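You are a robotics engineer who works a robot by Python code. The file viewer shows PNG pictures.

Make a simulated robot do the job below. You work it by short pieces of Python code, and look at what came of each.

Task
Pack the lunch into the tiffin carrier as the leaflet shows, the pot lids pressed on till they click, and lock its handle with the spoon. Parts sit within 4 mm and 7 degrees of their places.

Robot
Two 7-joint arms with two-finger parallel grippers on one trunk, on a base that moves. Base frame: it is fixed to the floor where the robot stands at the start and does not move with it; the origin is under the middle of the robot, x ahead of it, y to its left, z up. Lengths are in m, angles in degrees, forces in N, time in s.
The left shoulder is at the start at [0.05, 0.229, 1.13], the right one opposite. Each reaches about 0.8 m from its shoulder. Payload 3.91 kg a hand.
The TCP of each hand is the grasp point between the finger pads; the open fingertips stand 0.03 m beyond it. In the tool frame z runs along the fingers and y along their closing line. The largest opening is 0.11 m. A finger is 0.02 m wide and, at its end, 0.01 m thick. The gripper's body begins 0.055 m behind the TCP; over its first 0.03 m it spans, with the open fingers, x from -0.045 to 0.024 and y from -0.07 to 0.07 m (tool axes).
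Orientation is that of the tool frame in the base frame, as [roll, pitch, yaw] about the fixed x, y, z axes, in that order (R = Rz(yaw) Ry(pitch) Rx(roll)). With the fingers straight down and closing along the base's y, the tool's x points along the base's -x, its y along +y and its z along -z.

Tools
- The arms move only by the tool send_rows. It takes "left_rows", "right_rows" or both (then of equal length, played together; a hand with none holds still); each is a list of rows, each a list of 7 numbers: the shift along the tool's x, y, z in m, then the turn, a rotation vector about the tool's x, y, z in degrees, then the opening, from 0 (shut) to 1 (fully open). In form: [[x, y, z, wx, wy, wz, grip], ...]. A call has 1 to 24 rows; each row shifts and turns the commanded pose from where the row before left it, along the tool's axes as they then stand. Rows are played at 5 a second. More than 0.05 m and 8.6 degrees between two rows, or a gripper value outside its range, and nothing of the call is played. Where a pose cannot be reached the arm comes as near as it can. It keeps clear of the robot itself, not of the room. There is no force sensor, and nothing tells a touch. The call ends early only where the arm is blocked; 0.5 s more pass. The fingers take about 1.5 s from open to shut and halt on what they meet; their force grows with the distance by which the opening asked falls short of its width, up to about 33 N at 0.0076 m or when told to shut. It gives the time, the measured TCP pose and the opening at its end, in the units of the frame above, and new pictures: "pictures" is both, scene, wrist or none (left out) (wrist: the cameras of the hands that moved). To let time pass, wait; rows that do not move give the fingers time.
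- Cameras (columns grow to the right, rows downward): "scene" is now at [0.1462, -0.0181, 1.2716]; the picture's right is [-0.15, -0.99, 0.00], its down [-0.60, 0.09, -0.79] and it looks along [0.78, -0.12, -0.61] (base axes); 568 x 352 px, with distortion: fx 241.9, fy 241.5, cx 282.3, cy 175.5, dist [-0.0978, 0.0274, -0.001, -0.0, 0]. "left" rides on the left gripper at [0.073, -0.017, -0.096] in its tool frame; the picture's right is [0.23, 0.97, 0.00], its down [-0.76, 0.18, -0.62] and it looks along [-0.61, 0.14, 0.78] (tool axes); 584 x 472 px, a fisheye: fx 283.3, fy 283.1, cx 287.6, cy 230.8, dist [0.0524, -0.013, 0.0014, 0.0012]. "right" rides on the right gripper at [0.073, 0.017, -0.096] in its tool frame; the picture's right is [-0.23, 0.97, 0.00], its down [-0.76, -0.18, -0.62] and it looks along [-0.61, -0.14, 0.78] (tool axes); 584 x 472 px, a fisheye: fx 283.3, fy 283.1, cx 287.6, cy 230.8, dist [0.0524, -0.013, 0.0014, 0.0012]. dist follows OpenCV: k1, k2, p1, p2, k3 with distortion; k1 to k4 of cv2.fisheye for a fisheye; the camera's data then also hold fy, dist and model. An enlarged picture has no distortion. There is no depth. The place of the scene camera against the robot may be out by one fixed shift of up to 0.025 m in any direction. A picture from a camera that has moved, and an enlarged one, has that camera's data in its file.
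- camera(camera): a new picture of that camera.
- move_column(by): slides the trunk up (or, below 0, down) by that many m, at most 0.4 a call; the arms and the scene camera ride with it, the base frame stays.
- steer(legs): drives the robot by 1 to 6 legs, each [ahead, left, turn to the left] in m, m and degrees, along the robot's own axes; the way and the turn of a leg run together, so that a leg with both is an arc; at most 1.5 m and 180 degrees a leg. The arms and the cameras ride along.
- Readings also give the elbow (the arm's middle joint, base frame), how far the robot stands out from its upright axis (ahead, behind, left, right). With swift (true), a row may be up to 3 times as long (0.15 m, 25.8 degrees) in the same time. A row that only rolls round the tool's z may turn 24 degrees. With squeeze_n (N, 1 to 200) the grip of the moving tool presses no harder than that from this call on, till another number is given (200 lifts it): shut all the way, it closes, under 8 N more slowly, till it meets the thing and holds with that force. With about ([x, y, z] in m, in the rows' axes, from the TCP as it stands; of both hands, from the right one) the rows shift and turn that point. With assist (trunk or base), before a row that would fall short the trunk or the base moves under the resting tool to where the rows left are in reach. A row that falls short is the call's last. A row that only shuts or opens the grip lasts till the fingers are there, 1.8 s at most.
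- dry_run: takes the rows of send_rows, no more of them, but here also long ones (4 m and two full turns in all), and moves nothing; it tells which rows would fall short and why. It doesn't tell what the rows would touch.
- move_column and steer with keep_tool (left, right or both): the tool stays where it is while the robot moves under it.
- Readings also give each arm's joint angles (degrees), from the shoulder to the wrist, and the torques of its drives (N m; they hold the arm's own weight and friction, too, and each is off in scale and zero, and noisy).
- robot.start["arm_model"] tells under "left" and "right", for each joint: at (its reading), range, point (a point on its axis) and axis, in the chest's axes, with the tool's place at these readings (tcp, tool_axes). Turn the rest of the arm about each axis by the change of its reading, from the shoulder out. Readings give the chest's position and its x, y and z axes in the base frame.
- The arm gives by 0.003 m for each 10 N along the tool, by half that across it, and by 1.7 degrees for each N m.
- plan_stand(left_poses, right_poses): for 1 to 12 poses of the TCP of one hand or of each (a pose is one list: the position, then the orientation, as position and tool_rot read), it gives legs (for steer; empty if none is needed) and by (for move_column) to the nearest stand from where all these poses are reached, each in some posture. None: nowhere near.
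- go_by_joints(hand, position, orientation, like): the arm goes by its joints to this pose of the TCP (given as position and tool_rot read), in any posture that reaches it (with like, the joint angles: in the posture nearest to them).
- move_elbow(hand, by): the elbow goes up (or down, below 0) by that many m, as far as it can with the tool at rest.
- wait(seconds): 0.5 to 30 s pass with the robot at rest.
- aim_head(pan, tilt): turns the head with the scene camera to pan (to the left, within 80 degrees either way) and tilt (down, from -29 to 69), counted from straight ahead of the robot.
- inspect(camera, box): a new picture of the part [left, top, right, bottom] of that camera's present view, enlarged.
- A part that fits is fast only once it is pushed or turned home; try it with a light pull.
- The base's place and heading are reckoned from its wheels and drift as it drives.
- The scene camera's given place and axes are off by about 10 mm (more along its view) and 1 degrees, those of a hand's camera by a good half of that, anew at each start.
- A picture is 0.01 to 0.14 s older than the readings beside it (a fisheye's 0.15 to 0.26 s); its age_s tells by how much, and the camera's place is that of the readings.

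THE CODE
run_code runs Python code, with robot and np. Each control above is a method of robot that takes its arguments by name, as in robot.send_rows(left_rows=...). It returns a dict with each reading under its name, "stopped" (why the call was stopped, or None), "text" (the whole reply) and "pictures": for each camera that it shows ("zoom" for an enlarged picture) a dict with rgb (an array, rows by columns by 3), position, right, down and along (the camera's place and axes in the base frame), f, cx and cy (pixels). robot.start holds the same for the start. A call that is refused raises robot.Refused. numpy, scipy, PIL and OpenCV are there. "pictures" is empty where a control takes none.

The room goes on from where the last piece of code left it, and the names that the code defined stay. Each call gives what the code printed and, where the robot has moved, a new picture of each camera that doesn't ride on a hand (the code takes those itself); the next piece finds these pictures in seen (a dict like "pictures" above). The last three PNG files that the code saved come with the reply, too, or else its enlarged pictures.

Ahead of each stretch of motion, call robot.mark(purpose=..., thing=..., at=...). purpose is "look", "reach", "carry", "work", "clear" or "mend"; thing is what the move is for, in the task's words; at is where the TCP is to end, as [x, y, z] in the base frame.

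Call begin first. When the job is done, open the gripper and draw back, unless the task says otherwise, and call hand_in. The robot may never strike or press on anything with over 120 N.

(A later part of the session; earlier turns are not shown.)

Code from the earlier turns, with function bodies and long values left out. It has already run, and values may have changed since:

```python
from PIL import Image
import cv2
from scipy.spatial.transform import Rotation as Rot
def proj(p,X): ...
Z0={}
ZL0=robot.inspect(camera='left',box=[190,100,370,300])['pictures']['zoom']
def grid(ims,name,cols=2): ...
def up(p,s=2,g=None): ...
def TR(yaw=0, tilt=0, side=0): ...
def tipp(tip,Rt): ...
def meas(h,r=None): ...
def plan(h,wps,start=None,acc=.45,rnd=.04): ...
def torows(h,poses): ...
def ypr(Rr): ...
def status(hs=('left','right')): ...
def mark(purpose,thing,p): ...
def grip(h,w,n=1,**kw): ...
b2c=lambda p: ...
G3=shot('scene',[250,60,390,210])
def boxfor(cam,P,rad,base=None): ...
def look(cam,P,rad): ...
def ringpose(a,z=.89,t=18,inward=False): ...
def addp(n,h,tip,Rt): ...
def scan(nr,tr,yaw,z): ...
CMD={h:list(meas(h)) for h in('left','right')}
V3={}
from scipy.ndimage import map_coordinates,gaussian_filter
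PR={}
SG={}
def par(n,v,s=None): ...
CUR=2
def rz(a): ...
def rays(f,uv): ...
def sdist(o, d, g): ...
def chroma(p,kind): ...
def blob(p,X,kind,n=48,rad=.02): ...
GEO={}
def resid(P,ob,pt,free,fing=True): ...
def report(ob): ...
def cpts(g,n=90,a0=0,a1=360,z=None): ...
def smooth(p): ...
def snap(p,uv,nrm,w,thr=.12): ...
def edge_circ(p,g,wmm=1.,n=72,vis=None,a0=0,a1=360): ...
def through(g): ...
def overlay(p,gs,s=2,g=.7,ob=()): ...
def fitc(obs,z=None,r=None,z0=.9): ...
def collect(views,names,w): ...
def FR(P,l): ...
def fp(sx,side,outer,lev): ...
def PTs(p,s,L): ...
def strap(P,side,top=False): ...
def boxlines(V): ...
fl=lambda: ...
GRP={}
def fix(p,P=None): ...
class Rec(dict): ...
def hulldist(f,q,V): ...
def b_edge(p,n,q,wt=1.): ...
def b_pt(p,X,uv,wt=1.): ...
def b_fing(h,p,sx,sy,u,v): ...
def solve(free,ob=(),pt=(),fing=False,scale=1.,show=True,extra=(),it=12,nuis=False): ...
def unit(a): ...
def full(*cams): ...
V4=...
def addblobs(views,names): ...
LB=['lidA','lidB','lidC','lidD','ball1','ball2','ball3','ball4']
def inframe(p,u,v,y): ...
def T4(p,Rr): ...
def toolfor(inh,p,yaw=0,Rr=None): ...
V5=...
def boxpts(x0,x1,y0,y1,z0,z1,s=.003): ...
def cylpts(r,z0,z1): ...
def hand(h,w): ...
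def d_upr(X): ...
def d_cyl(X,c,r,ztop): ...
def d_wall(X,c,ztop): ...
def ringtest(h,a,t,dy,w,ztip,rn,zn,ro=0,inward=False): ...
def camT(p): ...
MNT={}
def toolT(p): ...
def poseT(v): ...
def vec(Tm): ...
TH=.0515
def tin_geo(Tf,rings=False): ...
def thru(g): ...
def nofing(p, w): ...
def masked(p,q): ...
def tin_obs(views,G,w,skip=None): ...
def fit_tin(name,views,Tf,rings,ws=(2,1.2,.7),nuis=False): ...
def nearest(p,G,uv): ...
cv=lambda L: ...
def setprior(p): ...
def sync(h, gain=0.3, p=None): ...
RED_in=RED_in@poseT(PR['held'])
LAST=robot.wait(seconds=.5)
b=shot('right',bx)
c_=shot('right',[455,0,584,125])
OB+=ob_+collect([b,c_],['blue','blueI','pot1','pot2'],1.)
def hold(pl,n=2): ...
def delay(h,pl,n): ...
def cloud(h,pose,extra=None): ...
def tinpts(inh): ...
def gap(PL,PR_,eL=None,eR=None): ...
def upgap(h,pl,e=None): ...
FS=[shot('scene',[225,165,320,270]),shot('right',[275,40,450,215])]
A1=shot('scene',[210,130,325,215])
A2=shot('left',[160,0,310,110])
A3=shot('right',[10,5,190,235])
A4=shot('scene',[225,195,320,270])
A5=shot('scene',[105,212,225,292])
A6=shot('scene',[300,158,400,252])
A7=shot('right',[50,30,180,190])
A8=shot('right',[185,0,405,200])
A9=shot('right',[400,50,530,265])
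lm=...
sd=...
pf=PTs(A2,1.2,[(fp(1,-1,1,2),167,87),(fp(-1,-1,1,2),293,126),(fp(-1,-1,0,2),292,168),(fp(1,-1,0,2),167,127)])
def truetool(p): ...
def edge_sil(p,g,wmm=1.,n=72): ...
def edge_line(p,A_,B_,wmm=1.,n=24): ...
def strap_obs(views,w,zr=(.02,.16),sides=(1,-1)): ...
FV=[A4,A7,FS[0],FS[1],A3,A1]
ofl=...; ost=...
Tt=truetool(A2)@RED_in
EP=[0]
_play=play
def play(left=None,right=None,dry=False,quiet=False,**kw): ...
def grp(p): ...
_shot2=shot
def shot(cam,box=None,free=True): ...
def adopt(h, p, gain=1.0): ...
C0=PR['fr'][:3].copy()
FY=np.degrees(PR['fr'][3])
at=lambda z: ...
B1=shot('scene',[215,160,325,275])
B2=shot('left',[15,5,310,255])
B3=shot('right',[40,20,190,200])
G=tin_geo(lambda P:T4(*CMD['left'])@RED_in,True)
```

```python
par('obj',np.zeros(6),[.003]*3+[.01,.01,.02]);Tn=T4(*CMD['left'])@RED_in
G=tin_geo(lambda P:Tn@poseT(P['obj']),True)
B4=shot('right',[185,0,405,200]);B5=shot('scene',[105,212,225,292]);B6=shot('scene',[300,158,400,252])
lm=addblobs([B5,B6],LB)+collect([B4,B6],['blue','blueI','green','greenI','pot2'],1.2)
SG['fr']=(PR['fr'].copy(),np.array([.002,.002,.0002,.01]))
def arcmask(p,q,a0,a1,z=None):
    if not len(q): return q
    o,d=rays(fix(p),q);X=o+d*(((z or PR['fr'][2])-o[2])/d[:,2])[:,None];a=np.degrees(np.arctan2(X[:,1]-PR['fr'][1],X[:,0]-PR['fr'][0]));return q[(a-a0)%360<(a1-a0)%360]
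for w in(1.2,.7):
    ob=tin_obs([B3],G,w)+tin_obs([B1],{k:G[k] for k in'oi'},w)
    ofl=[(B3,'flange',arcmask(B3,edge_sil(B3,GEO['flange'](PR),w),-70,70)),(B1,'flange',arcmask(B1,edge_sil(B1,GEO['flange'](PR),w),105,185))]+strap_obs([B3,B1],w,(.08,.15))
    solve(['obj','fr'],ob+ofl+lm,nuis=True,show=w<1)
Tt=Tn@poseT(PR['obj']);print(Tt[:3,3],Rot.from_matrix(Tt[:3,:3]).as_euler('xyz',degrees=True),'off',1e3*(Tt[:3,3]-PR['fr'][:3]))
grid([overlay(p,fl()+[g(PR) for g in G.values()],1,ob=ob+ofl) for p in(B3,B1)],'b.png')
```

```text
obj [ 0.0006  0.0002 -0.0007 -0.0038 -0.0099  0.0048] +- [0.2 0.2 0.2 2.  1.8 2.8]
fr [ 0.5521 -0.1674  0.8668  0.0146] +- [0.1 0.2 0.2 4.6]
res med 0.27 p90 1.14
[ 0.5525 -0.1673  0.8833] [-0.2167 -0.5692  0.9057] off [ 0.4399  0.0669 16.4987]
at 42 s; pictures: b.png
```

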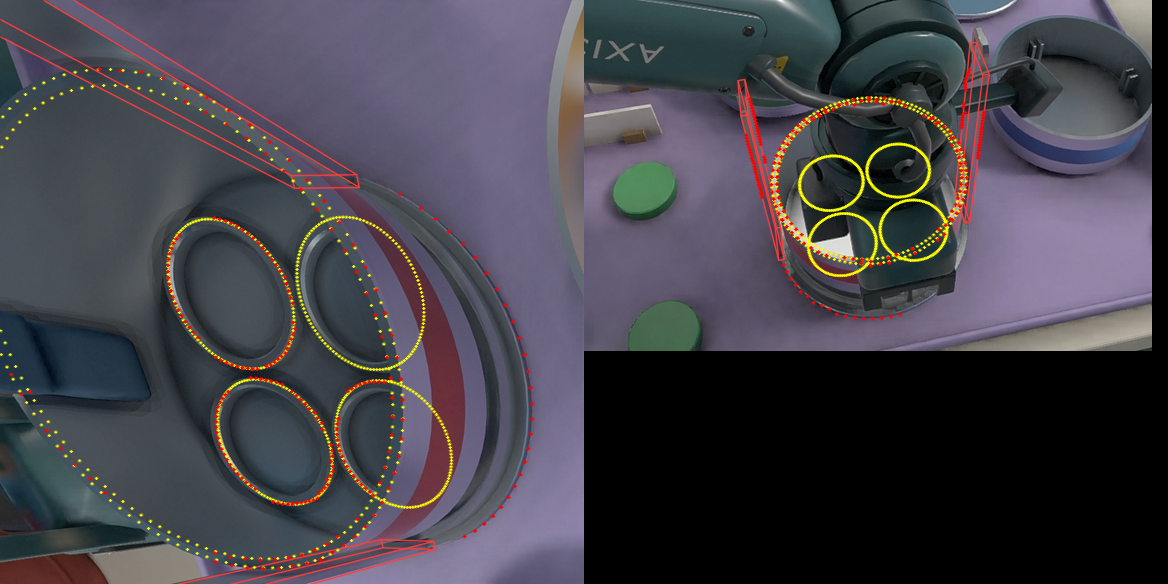

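```python
p0,R0_=CMD['left']
play(hold(plan('left',[(p0+[-.0004,0,-.0142],R0_,0,.025)])));print(LAST['left_joint torques'])
B3=shot('right',[40,20,190,200]);B4=shot('right',[185,0,405,200])
Tn=T4(*CMD['left'])@RED_in;PR['obj'][:]=[.0006,0,0,0,0,0]
lm=collect([B4],['green','greenI','pot2'],1.2)
for w in(1.5,.7):
    ob=tin_obs([B3],G,w);ofl=[(B3,'flange',arcmask(B3,edge_sil(B3,GEO['flange'](PR),w),-70,70))]+strap_obs([B3],w,(.08,.15))
    solve(['obj'],ob+ofl+lm,nuis=True,show=w<1)
Tt=Tn@poseT(PR['obj']);print(Tt[:3,3],Rot.from_matrix(Tt[:3,:3]).as_euler('xyz',degrees=True),'off',1e3*(Tt[:3,3]-PR['fr'][:3]))
grid([overlay(B3,[g(PR) for g in G.values()],1.2,ob=ob+ofl),up(B3,1.2,.6)],'b.png')
```

```text
["left joints allow a turn about the tool's z of: [160.0, -180.0]"]
left [ 0.4882 -0.1674  0.9234] [90.9 -0.1 -0. ] err mm [-0.1  0.2  0.7] deg [-0.16 -0.06 -0.48] open 0.0029 q [91.8, -15.8, -115.7, 84.0, -85.1, 64.0, -4.8] elb [0.4408 0.0992 1.2414]
[10.9, 1.09, 4.41, -0.7, -0.1, 0.11, 0.08]
obj [ 0.0018  0.0003 -0.      0.0092  0.0009 -0.0009] +- [0.3 0.1 0.3 2.2 2.1 2.4]
res med 0.34 p90 1.32
[ 0.5533 -0.1672  0.8698] [0.5274 0.0504 0.5758] off [1.2297 0.1743 2.9288]
at 44 s; pictures: scene, b.png
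```

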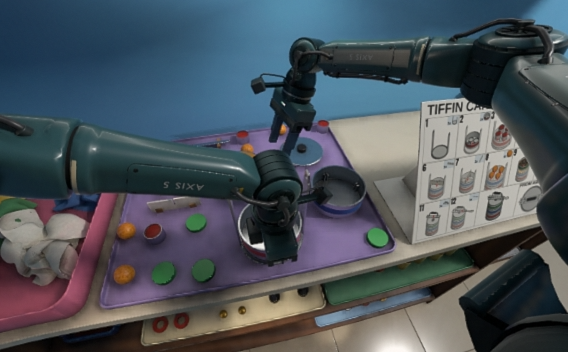

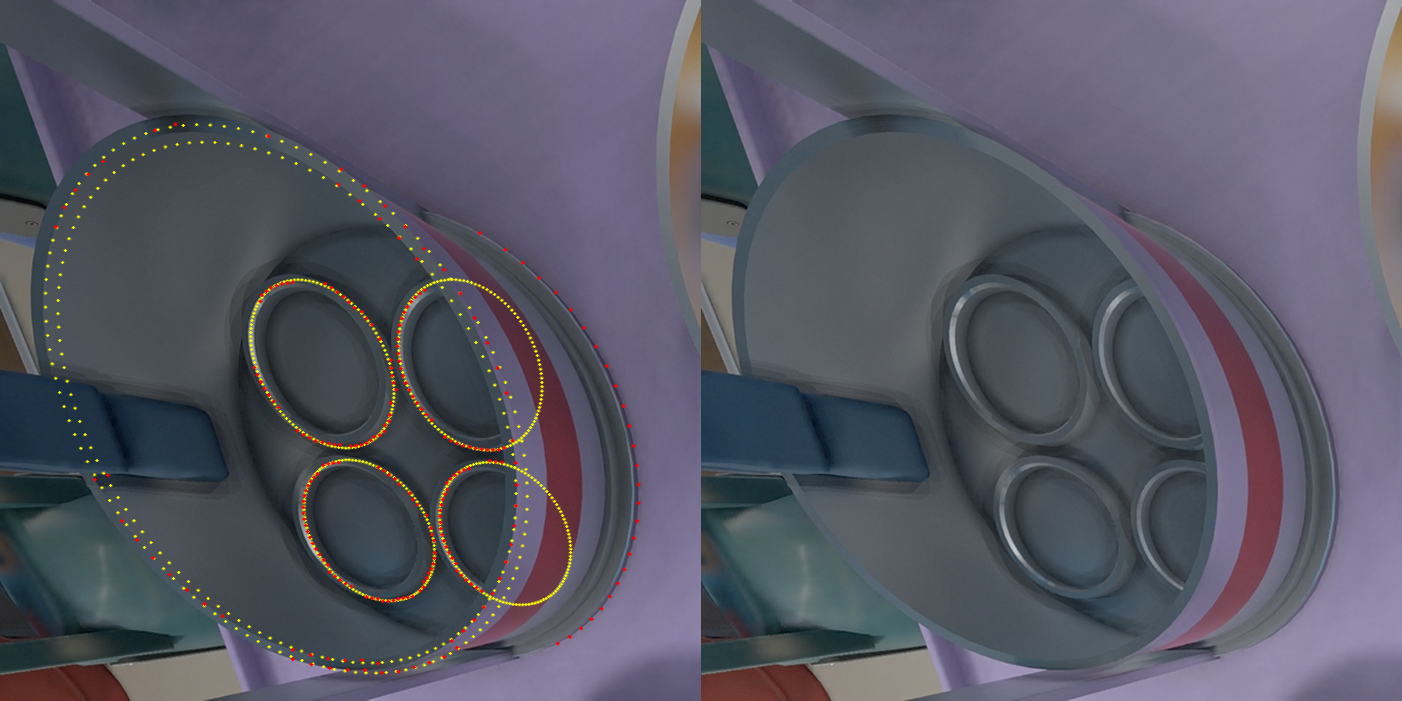

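```python
def gradim(p):
    if 'gr' not in p:
        a=smooth(p);gx=np.gradient(a,axis=1);gy=np.gradient(a,axis=0);p['gr']=[gaussian_filter(x,.7) for x in((gx*gx).sum(2),(gx*gy).sum(2),(gy*gy).sum(2))]
    return p['gr']
def coarse(items,rng_=(.004,.004,.004),step=.0005):
    # items: (picture, 3D points, 3D tangents); best common shift
    D=np.stack(np.meshgrid(*[np.arange(-r,r+1e-9,step) for r in rng_],indexing='ij'),-1).reshape(-1,3);sc=np.zeros(len(D))
    for p,X,Tg in items:
        f=fix(p);H,Wd=p['rgb'].shape[:2];uv=proj(f,X);t=proj(f,X+1e-4*Tg)-uv;t/=np.linalg.norm(t,axis=1)[:,None]
        k=(uv[:,0]>8)&(uv[:,1]>8)&(uv[:,0]<Wd-9)&(uv[:,1]<H-9)&((X-f['position'])@f['along']>.02)
        if p['cam']!='scene' and k.any():
            if 'fm' not in p: p['fm']=nofing(p,p['open'])
            k[k]&=p['fm'][uv[k,1].astype(int),uv[k,0].astype(int)]==0
        if not k.any(): continue
        X=X[k];nx,ny=-t[k,1],t[k,0];U=proj(f,(X[None]+D[:,None]).reshape(-1,3));a,b,c=[map_coordinates(g,[U[:,1],U[:,0]],order=1).reshape(len(D),-1) for g in gradim(p)]
        sc+=np.minimum(np.maximum(a*nx*nx+2*b*nx*ny+c*ny*ny,0)**.25,.6).sum(1)
    return D[sc.argmax()]
def citem(p,g,vis=None,n=72):
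    X=cpts(g,n);Tg=cpts(g,n,1,361)-X;Tg/=np.linalg.norm(Tg,axis=1)[:,None];k=np.ones(n,bool) if vis is None else vis(fix(p),X);return p,X[k],Tg[k]
def tin_items(views,G): return [citem(p,fn(PR),thru(G['i'](PR)) if k[0]=='r' else None) for p in views for k,fn in G.items()]
PR['obj'][:]=0;d=coarse(tin_items([B3],G));print(d);PR['obj'][:3]=Tn[:3,:3].T@d
for w in(.7,.5):
    ob=tin_obs([B3],G,w);solve(['obj'],ob+ofl+lm,nuis=True,show=w<.6)
Tt=Tn@poseT(PR['obj']);print(Tt[:3,3],Rot.from_matrix(Tt[:3,:3]).as_euler('xyz',degrees=True),'off',1e3*(Tt[:3,3]-PR['fr'][:3]))
grid([overlay(B3,[g(PR) for g in G.values()],1.2,ob=ob+ofl)],'b.png',1)
```

```text
[0.001 0.001 0.002]
obj [ 0.0005  0.0008  0.0018 -0.0068  0.0016 -0.0112] +- [0.2 0.1 0.3 2.1 1.9 2.3]
res med 0.12 p90 0.74
[ 0.552  -0.1667  0.8716] [-0.3892  0.0879 -0.0154] off [-0.0625  0.7297  4.7891]
at 44 s; pictures: b.png
```

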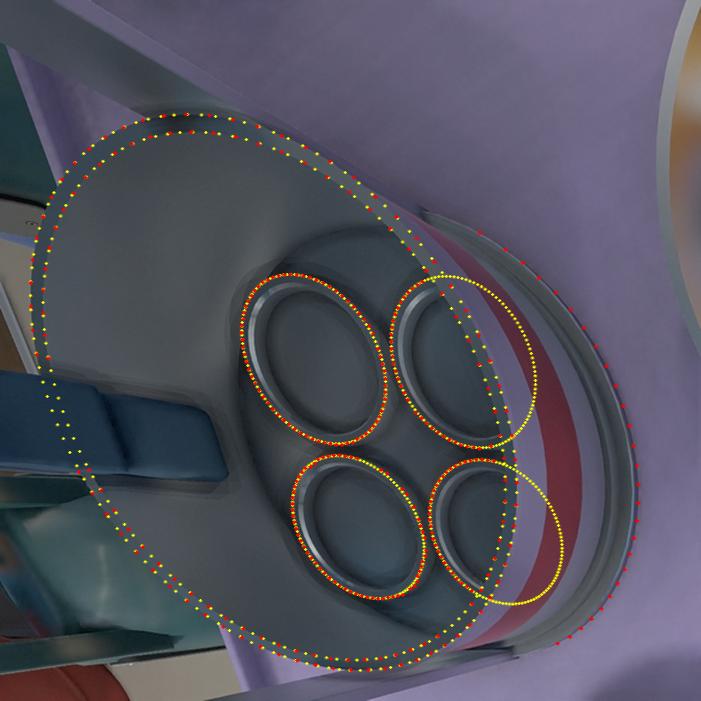

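```python
adopt('right',B4,.7)
p0,R0_=CMD['left']
mark('clear','red tin',p0+[0,0,.05])
play([(p0+[0,0,-.0008],R0_,0),(p0+[0,0,-.0008],R0_,.022/.11)],quiet=True)
def potgrasp(n,yaw,t=18,dz=-.013,ro=.002):
    Rt=TR(yaw,-t);return tipp(np.r_[PR[n],PR['pot'][0]+dz]+ro*unit(yaw+180),Rt),Rt
g1,Rg1=potgrasp('pot1',50);g2,Rg2=potgrasp('pot2',-75)
PL=plan('left',[(p0+[0,0,.05],R0_,.024,.1,.012),(np.array([.462,-.13,.995]),TR(85,-3),None,.2,.02),(np.array([.48,-.02,1.0]),TR(70,-10),.05,.22),(g1+[0,0,.05],Rg1,.056,.2)])
PR_=plan('right',[(g2+[0,0,.04],Rg2,.056,.12,.02),(g2,Rg2,.05,.06)])
print(gap(PL,PR_),upgap('left',PL),upgap('right',PR_));play(PL,PR_,dry=True)
```

```text
adopt right [-0.4 -1.4 -1.2] [ 0.07  0.02 -0.53]
["left joints allow a turn about the tool's z of: [160.0, -180.0]"]
[126, 113, 111, 139, 161, 169, 179, 180, 182, 191, 197, 201] [14, 17, 26, 21, 17, 20, 45, 63, 67, 86, 106, 116] [98, 82, 75, 72, 72, 72, 72]
every row is in reach
at 44 s; pictures: scene
```

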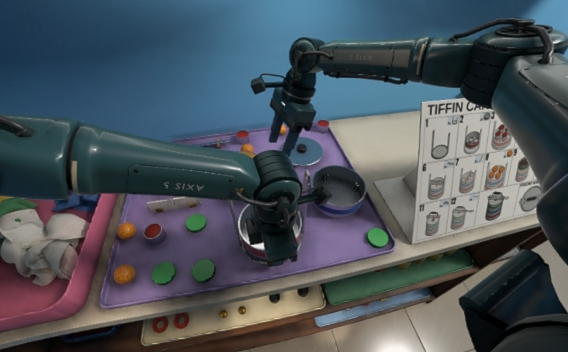

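```python
def adopt(h,p,gain=1.,gr=.25):
    Tt=truetool(p);w=Rot.from_matrix(Tt[:3,:3]@CMD[h][1].T).as_rotvec();e=Tt[:3,3]-CMD[h][0]
    CMD[h]=[CMD[h][0]+gain*e,Rot.from_rotvec(gr*w).as_matrix()@CMD[h][1]];print('adopt',h,np.round(1e3*e,1),np.round(np.degrees(w),2))
CMD['right'][1]=rz(np.radians(.12))@CMD['right'][1]
PR_=plan('right',[(g2+[0,0,.04],Rg2,.056,.12,.02),(g2,Rg2,.05,.06)])
C1=shot('right',[40,20,190,200]);C2=shot('right',[185,0,405,200])
mark('reach','chutney pots',g2)
play(hold(PL),hold(PR_))
grid(full('left','right'),'a.png');full('scene')
C3=shot('scene',[215,160,325,275]);C4=shot('scene',[105,212,225,292]);C5=shot('scene',[300,158,400,252]);C6=shot('scene',[230,198,310,265])
par('redT',[.552,-.167,.8712,0,0,0],[.003]*3+[.01,.01,.02])
GR_=tin_geo(lambda P:poseT(P['redT']),True)
lm=addblobs([C3,C4,C5],LB)+collect([C2,C5],['blue','blueI','green','greenI'],1.2)
solve([],lm,nuis=True,show=False)
PR['redT'][:3]+=coarse(tin_items([C1,C6],GR_),(.003,)*3)
for w in(.8,.5):
    ob=tin_obs([C1,C6],GR_,w);ofl=[(C1,'flange',arcmask(C1,edge_sil(C1,GEO['flange'](PR),w),-70,70)),(C6,'flange',arcmask(C6,edge_sil(C6,GEO['flange'](PR),w),120,240))]+strap_obs([C1,C3],w,(.07,.15))
    solve(['redT','fr'],ob+ofl+lm,nuis=True,show=w<.6)
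Image.fromarray(overlay(C3,fl()+[g(PR) for g in GR_.values()],2)).save('b.png')
```

```text
["left joints allow a turn about the tool's z of: [70.0, -290.0]", "right joints allow a turn about the tool's z of: [250.0, -110.0]"]
left [0.5997 0.0849 0.9611] [ 49.93 -18.3    0.09] err mm [ 2.  -1.7  0.4] deg [-0.29  0.12 -0.07] open 0.0559 q [86.6, 21.2, -104.3, 72.4, -69.5, 75.8, -97.7] elb [0.3958 0.2923 1.221 ]
right [ 0.6911 -0.2216  0.9105] [-74.87 -18.     0.09] err mm [-2.4  1.7 -0.2] deg [-0.02  0.09  0.13] open 0.0502 q [79.2, 47.9, -102.0, 80.8, -76.9, 60.2, -64.1] elb [ 0.5055 -0.474   1.198 ]
redT [ 0.5526 -0.167   0.8709 -0.0008 -0.0005  0.0055] +- [0.1 0.1 0.2 1.8 1.7 1.9]
fr [ 0.5524 -0.1677  0.8668  0.0136] +- [0.1 0.2 0.2 4.3]
res med 0.10 p90 0.43
at 48 s; pictures: scene, a.png, b.png
```

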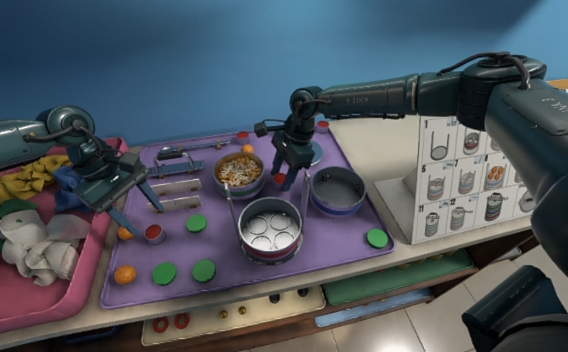

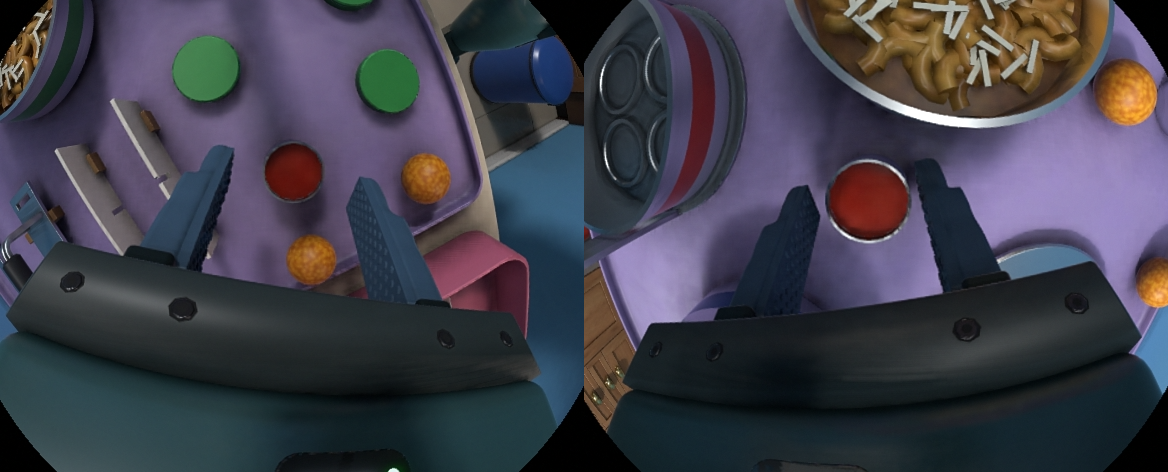

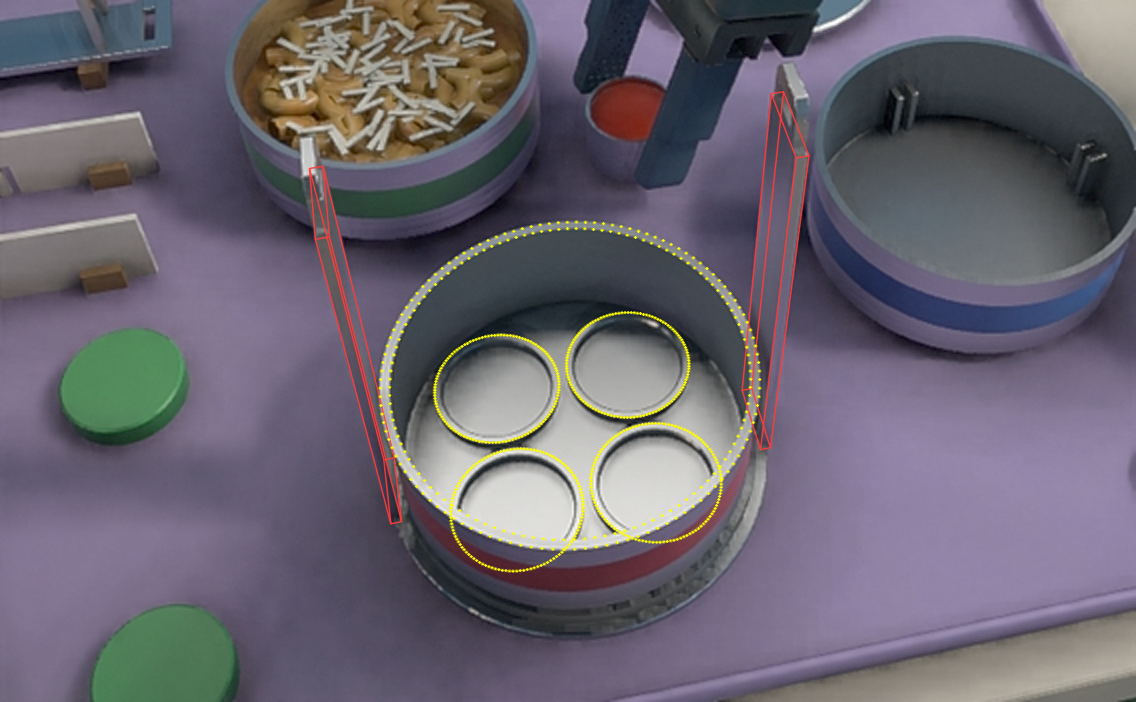

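```python
D1=shot('right',[225,140,345,260]);D2=shot('left',[250,128,340,218]);D3=shot('left',[165,25,465,295]);D4=shot('right',[195,0,584,135]);D5=shot('right',[0,0,170,240]);D6=shot('right',[500,50,584,135])
grid([overlay(D1,['pot2'],1.2),overlay(D2,['pot1'],1.2)],'a.png')
print(toolT(D1)[:3,3]-CMD['right'][0],toolT(D2)[:3,3]-CMD['left'][0])
```

```text
[-0.0014  0.0006 -0.0018] [ 0.0031 -0.0007 -0.0001]
at 48 s; pictures: a.png
```

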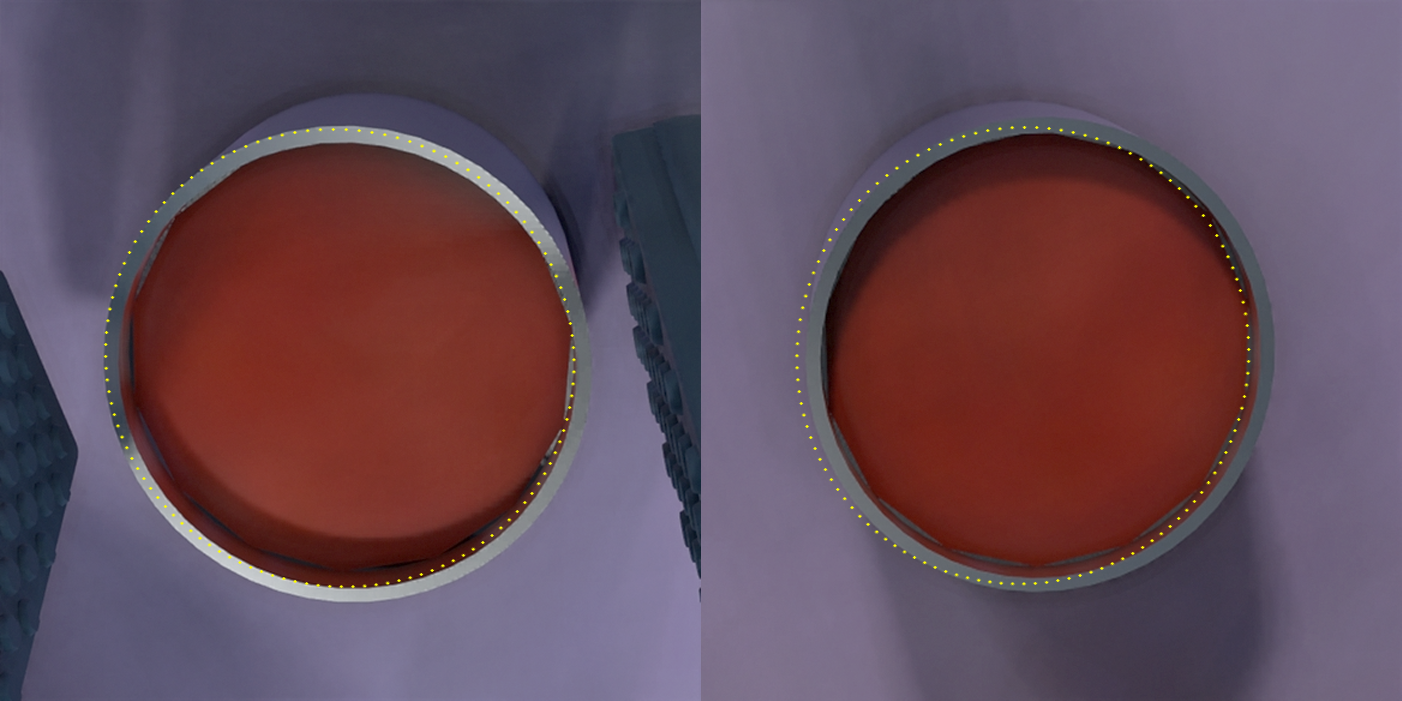

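```python
par('pot',[PR['pot'][0],.0193,.018])
POTS=['pot1','pot2','pot3','pot4']
for n in POTS: GEO[n+'I']=lambda P,n=n:('c',P[n],P['pot'][0],P['pot'][0],P['pot'][2])
sd=[(D1,'pot2',np.array([(104,365),(345,126),(592,365),(350,602)])/1.2),(D2,'pot1',np.array([(106,355),(340,117),(574,350),(340,592)])/1.2)]
lm=addblobs([D3,D6],LB)+collect([D4],['green','greenI'],1.5)
solve([],sd+lm,nuis=True,scale=3)
OB=[o for o in OB if not(isinstance(o[1],str) and o[1].startswith('pot'))]
PI=POTS+[n+'I' for n in POTS]
lm=addblobs([D3,D6,A3,A9],LB)+collect([D4,A8],['green','greenI'],.7)
OB+=lm
for w in(.6,.4):
    op=collect([D1,D2,A8,A9,V4['Rp4'],V4['Rb'],V5['Rl3'],V5['Rblue'],V3['Llids'],V3['Slids'],V3['Sfar'],V3['Sgreen'],Z0['C'],ZL0,b,c_],PI,w)
    rs=solve(None,OB+op,(),fing=True,it=5,show=['cleft','cright','zt','tin','fg','pot']+POTS if w<.5 else False)
OB+=op
for h,p in(('right',D1),('left',D2)):
    Tt=truetool(p);print(h,'true-CMD',1e3*(Tt[:3,3]-CMD[h][0]),'resid',1e3*camT(p)[:3,:3]@(PR[p['g']]-SG[p['g']][0])[:3],np.degrees(Rot.from_matrix(Tt[:3,:3]@CMD[h][1].T).as_rotvec()))
grid([overlay(D1,PI,1),overlay(D2,PI,1)],'a.png')
```

```text
res med 0.37 p90 1.03
cleft [-0.0029  0.0031  0.0089 -0.0092 -0.0025 -0.0108] +- [0.2 0.6 1.2 0.8 1.  1.2]
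cright [ 0.0029  0.0009  0.0081  0.0029 -0.001   0.0024] +- [0.2 0.6 1.2 0.7 0.9 1.2]
fg [-0.0003  0.0006 -0.0012] +- [0.2 0.4 0.8]
zt [0.867] +- [1.4]
tin [0.9185 0.0643 0.0611] +- [1.3 0.1 0.1]
pot [0.8953 0.019  0.0181] +- [1.4 0.  0. ]
pot1 [0.5925 0.081 ] +- [0.5 0.5]
pot2 [ 0.6911 -0.2162] +- [0.4 0.4]
pot3 [ 0.8901 -0.1391] +- [0.5 0.5]
pot4 [ 0.8964 -0.3985] +- [0.6 0.6]
res med 0.12 p90 0.57
right true-CMD [-1.023   1.1989 -0.9882] resid [ 0.1616  0.4131 -0.3546] [0.1774 0.0627 0.0076]
left true-CMD [ 2.7225 -0.5807  0.1283] resid [1.2691 0.175  0.0468] [-0.328   0.1037 -0.0938]
at 48 s; pictures: a.png
```

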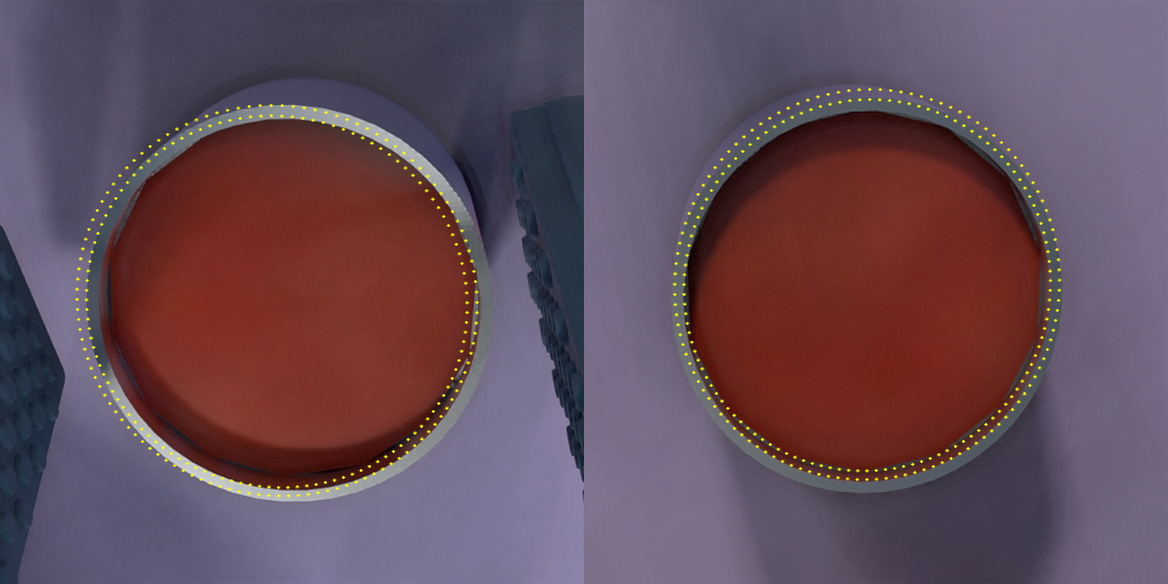

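```python
def shiftg(g,d):
    if g[0]=='l': return ('l',g[1]+d,g[2]+d)
    if len(g)>5: return g[:5]+((g[5][0],g[5][1]+d),)
    return ('c',np.array(g[1][:2])+d[:2],g[2]+d[2],g[3]+d[2],g[4])
def geo(n): return GEO[n](PR) if isinstance(n,str) else n(PR)
def snapobj(p,names,rng_=(.003,.003,0),step=.00025,w=.4,vis=None,minn=20):
    gs=[geo(n) for n in names];f=fix(p);X=cpts(gs[0])
    if ((X-f['position'])@f['along']).min()<.02: return []
    uv=proj(f,X);H,Wd=p['rgb'].shape[:2]
    if ((uv[:,0]>0)&(uv[:,1]>0)&(uv[:,0]<Wd)&(uv[:,1]<H)).mean()<.3: return []
    d=coarse([citem(p,g,vis) for g in gs],rng_,step);ob=[]
    for n,g in zip(names,gs):
        q=edge_circ(p,shiftg(g,d),w,vis=vis);q=masked(p,q) if 'open' in p else q
        if len(q)>minn: ob.append((p,n,q))
    return ob
def coarse(items,rng_=(.004,.004,.004),step=.0005):
    D=np.stack(np.meshgrid(*[np.arange(-r,r+1e-9,step) for r in rng_],indexing='ij'),-1).reshape(-1,3);sc=np.zeros(len(D))
    for p,X,Tg in items:
        f=fix(p);H,Wd=p['rgb'].shape[:2];uv=proj(f,X);t=proj(f,X+1e-4*Tg)-uv;t/=np.linalg.norm(t,axis=1)[:,None]
        k=(uv[:,0]>8)&(uv[:,1]>8)&(uv[:,0]<Wd-9)&(uv[:,1]<H-9)&((X-f['position'])@f['along']>.02)
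        if 'open' in p and k.any():
            if 'fm' not in p: p['fm']=nofing(p,p['open'])
            k[k]&=p['fm'][uv[k,1].astype(int),uv[k,0].astype(int)]==0
        if not k.any(): continue
        X=X[k];nx,ny=-t[k,1],t[k,0];U=proj(f,(X[None]+D[:,None]).reshape(-1,3));a,b,c=[map_coordinates(g,[U[:,1],U[:,0]],order=1).reshape(len(D),-1) for g in gradim(p)]
        sc+=np.minimum(np.maximum(a*nx*nx+2*b*nx*ny+c*ny*ny,0)**.25,.6).sum(1)
    return D[sc.argmax()]
OB=[o for o in OB if not(isinstance(o[1],str) and o[1].startswith('pot'))]
PR['pot'][1:]=[.0193,.018]
op=[o for p in [D1,D2,A8,A9,V4['Rp4'],V4['Rb'],V5['Rl3'],V5['Rblue'],V3['Llids'],V3['Slids'],V3['Sfar'],V3['Sgreen'],Z0['C'],ZL0,b,c_] for n in POTS for o in snapobj(p,[n,n+'I'],step=.0002,w=.35)]
rs=solve(None,OB+op+sd,(),fing=True,it=8,show=['cleft','cright','zt','tin','fg','pot']+POTS);report(op)
for h,p in(('right',D1),('left',D2)):
    Tt=truetool(p);print(h,'true-CMD',1e3*(Tt[:3,3]-CMD[h][0]),'resid',1e3*camT(p)[:3,:3]@(PR[p['g']]-SG[p['g']][0])[:3],np.degrees(Rot.from_matrix(Tt[:3,:3]@CMD[h][1].T).as_rotvec()))
grid([overlay(D1,PI,1,ob=op),overlay(D2,PI,1,ob=op)],'a.png')
```

```text
cleft [-0.0029  0.0028  0.009  -0.01   -0.0023 -0.0105] +- [0.2 0.6 1.2 0.8 1.  1.2]
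cright [ 0.0029  0.0007  0.0082  0.0025 -0.0013  0.0027] +- [0.2 0.6 1.2 0.7 0.9 1.2]
fg [-0.0003  0.0007 -0.0009] +- [0.2 0.4 0.8]
zt [0.8668] +- [1.4]
tin [0.9183 0.0643 0.0611] +- [1.3 0.1 0.1]
pot [0.8943 0.0194 0.0181] +- [1.4 0.  0. ]
pot1 [0.5928 0.0819] +- [0.5 0.5]
pot2 [ 0.6921 -0.2165] +- [0.4 0.4]
pot3 [ 0.8909 -0.1387] +- [0.5 0.5]
pot4 [ 0.8977 -0.3983] +- [0.6 0.6]
res med 0.12 p90 0.58
r 2 pot2 med 0.05 mad 0.05 | r 2 pot2I med 0.07 mad 0.08 | l 2 pot1 med 0.03 mad 0.04 | l 2 pot1I med 0.06 mad 0.07 | r 2 pot2 med 0.08 mad 0.08 | r 2 pot2I med -0.01 mad 0.04 | r 2 pot3 med 0.07 mad 0.07 | r 2 pot3I med 0.03 mad 0.03 | r 2 pot4 med 0.02 mad 0.07 | r 2 pot4I med 0.02 mad 0.07 | r 2 pot2 med -0.19 mad 0.81 | r 2 pot2I med 0.44 mad 0.79 | r 2 pot3 med 0.04 mad 0.08 | r 2 pot3I med -0.08 mad 0.09 | r 2 pot4 med -0.09 mad 0.16 | r 2 pot4I med -0.12 mad 0.12 | r 2 pot1 med 0.03 mad 0.10 | r 2 pot1I med -0.03 mad 0.09 | r 2 pot2 med -0.18 mad 0.29 | r 2 pot2I med -0.15 mad 0.35 | l 2 pot1 med 0.14 mad 0.18 | l 2 pot1I med -0.03 mad 0.13 | s 2 pot1 med -0.51 mad 0.51 | s 2 pot1I med 0.37 mad 0.61 | s 2 pot2I med -2.07 mad 2.07 | s 2 pot3 med -0.51 mad 0.56 | s 2 pot3I med -0.13 mad 0.26 | s 2 pot4 med -0.60 mad 0.62 | s 2 pot4I med -0.10 mad 0.19 | s 2 pot2 med -0.37 mad 0.45 | s 2 pot2I med -0.12 mad 0.35 | s 0 pot2 med -0.38 mad 0.39 | s 0 pot2I med 0.13 mad 0.36 | s 0 pot3 med -0.51 mad 0.72 | s 0 pot3I med -0.16 mad 0.29 | s 0 pot4 med -0.52 mad 0.61 | s 0 pot4I med 0.03 mad 0.16 | l 0 pot1 med -0.42 mad 0.48 | l 0 pot1I med -0.01 mad 0.70 | r 2 pot1 med -0.09 mad 0.23 | r 2 pot1I med 0.09 mad 0.24 | r 2 pot2 med -0.05 mad 0.10 | r 2 pot2I med -0.12 mad 0.12 | 
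right true-CMD [-1.1363  1.2239 -1.036 ] resid [ 0.0417  0.376  -0.379 ] [ 0.2044  0.0297 -0.0716]
left true-CMD [ 2.552  -0.7366 -0.1061] resid [ 0.9493 -0.1248 -0.2554] [-0.2501  0.0469 -0.1443]
at 48 s; pictures: a.png
```

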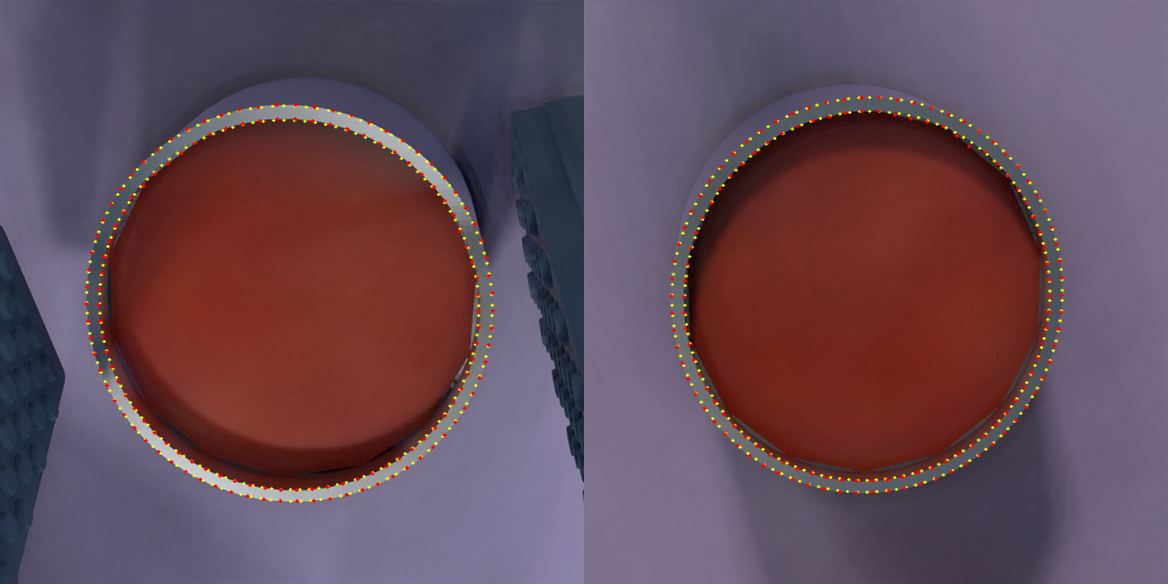

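```python
OB+=[o for o in op if o[0]['cam']!='scene']
adopt('right',D1,.9,.5);adopt('left',D2,.9,.6)
g1,Rg1=potgrasp('pot1',50,18.3,-.0125);g2,Rg2=potgrasp('pot2',-75,18.3,-.0125)
mark('reach','chutney pots',g1)
play(plan('left',[(g1,Rg1,.048,.07)]),plan('right',[(g2,Rg2,.048,.02)]),quiet=True)
play([(g1,Rg1,0)],[(g2,Rg2,0)])
def potT(n,Rt): 
    yaw=np.arctan2(-Rt[0,1],Rt[1,1]);return T4(np.r_[PR[n],PR['zt'][0]],rz(yaw))
PH=.0277
INH={'left':np.linalg.inv(T4(g1,Rg1))@potT('pot1',Rg1),'right':np.linalg.inv(T4(g2,Rg2))@potT('pot2',Rg2)}
def ringxy(a): 
    Tr=poseT(PR['redT']);return (Tr@np.r_[.0349*unit(a)[:2],TH-.0409,1])[:3]
RY=lambda:np.degrees(PR['redT'][5])
def potpts(h): X=cylpts(.0194,0,.028);return X@INH[h][:3,:3].T+INH[h][:3,3]
def overring(h,a,z,dy=0,d=(0,0)): c=ringxy(a);return toolfor(INH[h],[c[0]+d[0],c[1]+d[1],z],a-180+RY()+dy)
hi=overring('right',135,.98,-1)
PR_=plan('right',[(g2+[0,0,.07],Rg2,0,.12,.03),(np.array([.63,-.18,hi[0][2]+.003]),TR(-55,-18.3),0,.16),(*hi,0,.12)])
PL=plan('left',[(g1+[0,0,.05],Rg1,0,.1,.025),(np.array([.55,.075,1.02]),TR(46,-18.3),0,.12)])
print(hi[0],gap(PL,PR_),upgap('right',PR_,potpts('right')));play(PL,PR_,dry=True)
print(upgap('right',plan('right',[(*overring('right',135,.877,-1),0,.05)],start=hi)))
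```

```text
adopt right [-1.1  1.2 -1. ] [ 0.2   0.03 -0.07]
adopt left [ 2.6 -0.7 -0.1] [-0.25  0.05 -0.14]
["left joints allow a turn about the tool's z of: [70.0, -290.0]", "right joints allow a turn about the tool's z of: [250.0, -100.0]"]
["left joints allow a turn about the tool's z of: [70.0, -290.0]", "right joints allow a turn about the tool's z of: [250.0, -100.0]"]
left [0.5984 0.0849 0.9099] [ 49.9 -18.3  -0. ] err mm [ 0.8 -2.7 -0.4] deg [ 0.   0.  -0.1] open 0.0374 q [81.2, 19.5, -105.6, 68.5, -71.9, 72.0, -100.2] elb [0.397  0.2818 1.196 ]
right [ 0.694  -0.2236  0.9097] [-74.87 -18.     0.09] err mm [-0.1  0.  -0.6] deg [-0.31  0.01  0.13] open 0.0376 q [79.1, 47.9, -101.9, 80.3, -76.7, 60.4, -64.7] elb [ 0.5055 -0.474   1.198 ]
[ 0.533  -0.1478  1.0235] [197, 197, 196, 189, 174, 159, 141, 122, 104, 90, 81, 79] [73, 73, 71, 66, 53, 44, 38, 31, 22, 21, 25, 22]
every row is in reach
[25, 17, 10, 8, 8, 6, 6, 6, 5, 3, 2]
at 50 s; pictures: scene
```

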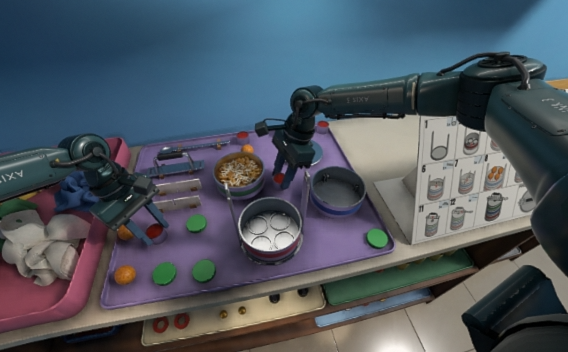

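```python
def cube(h,Tt,s=.013,d0=0,d1=.026):
    V=np.array([[sx*s,sy*s,-z] for z in(d0,d1) for sx,sy in((1,1),(-1,1),(-1,-1),(1,-1))]);Tm=Tt@MNT[h];return V@Tm[:3,:3].T+Tm[:3,3]
G3['st']=0;G['st']=0 if isinstance(G,dict) and 'rgb' in G else None
def bl(Tt,x0,x1,y0,y1,z0,z1): return boxlines(np.array([[x,y,z] for z in(z0,z1) for x,y in((x0,y0),(x1,y0),(x1,y1),(x0,y1))])@Tt[:3,:3].T+Tt[:3,3])
E1=shot('scene',[245,100,330,175]);Tt=T4(*CMD['right'])
L_=lambda h,Tt:boxlines(cube(h,Tt))+bl(Tt,-.024,.024,-.056,.056,-.105,-.055)+bl(Tt,-.045,-.024,-.019,.019,-.098,-.06)
Image.fromarray(overlay(E1,L_('right',Tt),2,.45)).save('a.png')
Tt=T4(np.array([.4886,-.1675,.9369]),TR(91.1))
Image.fromarray(overlay(B1,L_('left',Tt),2,.45)).save('b.png')
```

```text
at 50 s; pictures: a.png, b.png
```

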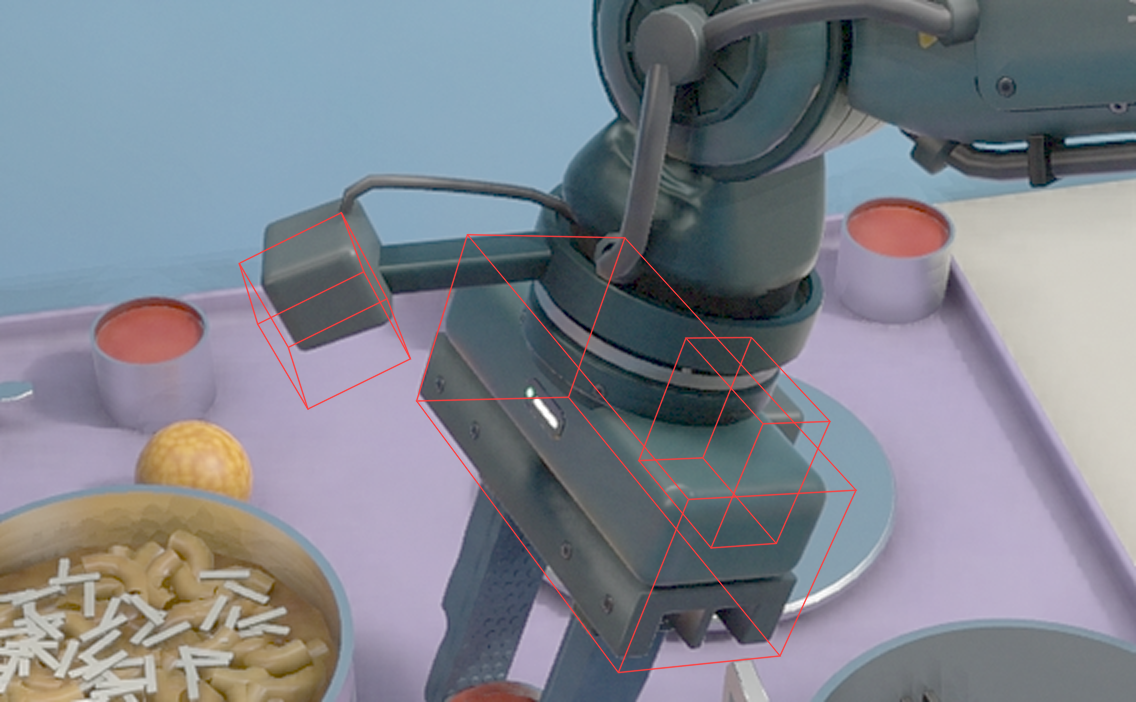

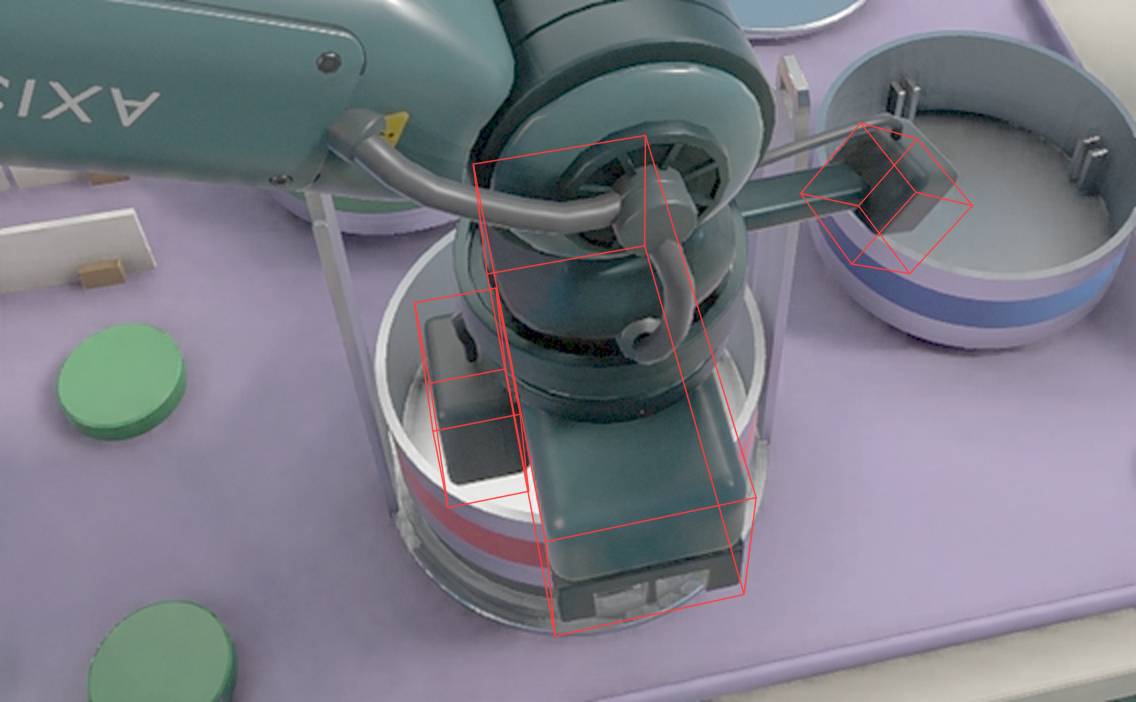

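```python
def hand(h,w):
    sy=1 if h=='right' else -1
    cam=boxpts(-.012,.012,-.012,.012,-.03,-.005)@MNT[h][:3,:3].T+MNT[h][:3,3]
    body=np.vstack([boxpts(-.0235,.0235,-.054,.054,-.105,-.055),boxpts(-.045,-.024,-.018,.018,-.098,-.06),cylpts(.035,-.118,-.105),cylpts(.039,-.138,-.118),cylpts(.045,-.235,-.145),cam,boxpts(.035,.075,sy*.004,sy*.02,-.13,-.112)])
    fin=np.vstack([boxpts(-a,a,s*w/2,s*(w/2+t),z0,z1,.002) for s in(1,-1) for a,t,z0,z1 in((.0105,.0105,.002,.03),(.0125,.017,-.042,.002),(.0125,.019,-.055,-.042))])
    return body,fin
def upgap(h,pl,e=None,w=None):
    o=[]
    for q in pl:
        b,f=hand(h,w or max(q[2]*.11,LAST[h+'_opening'] if q[2]==0 else 0));X=np.vstack([b,f]+([] if e is None else [e]));o.append(int(1e3*d_upr(X@q[1].T+q[0])))
    return o
print(upgap('right',plan('right',[(*overring('right',135,.877,-1),0,.05)],start=hi)))
mark('carry','chutney pot',overring('right',135,.877,-1)[0])
play(hold(PL),hold(PR_))
grid(full('left','right'),'a.png');full('scene')
```

```text
[11, 11, 10, 8, 8, 6, 6, 6, 6, 6, 6]
["left joints allow a turn about the tool's z of: [80.0, -280.0]", "right joints allow a turn about the tool's z of: [250.0, -110.0]"]
left [0.5506 0.0734 1.0214] [ 45.97 -18.1   -0.09] err mm [ 0.6 -1.6  1.4] deg [ 0.21 -0.07 -0.03] open 0.0374 q [95.2, 27.8, -103.6, 89.9, -66.8, 78.5, -90.6] elb [0.3747 0.3192 1.2574]
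right [ 0.5328 -0.1484  1.0231] [-45.58 -18.2    0.36] err mm [-0.2 -0.6 -0.4] deg [-0.34  0.2   0.11] open 0.0376 q [94.3, 49.0, -101.5, 116.0, -75.5, 71.2, -57.2] elb [ 0.5083 -0.4783  1.2512]
at 53 s; pictures: scene, a.png
```

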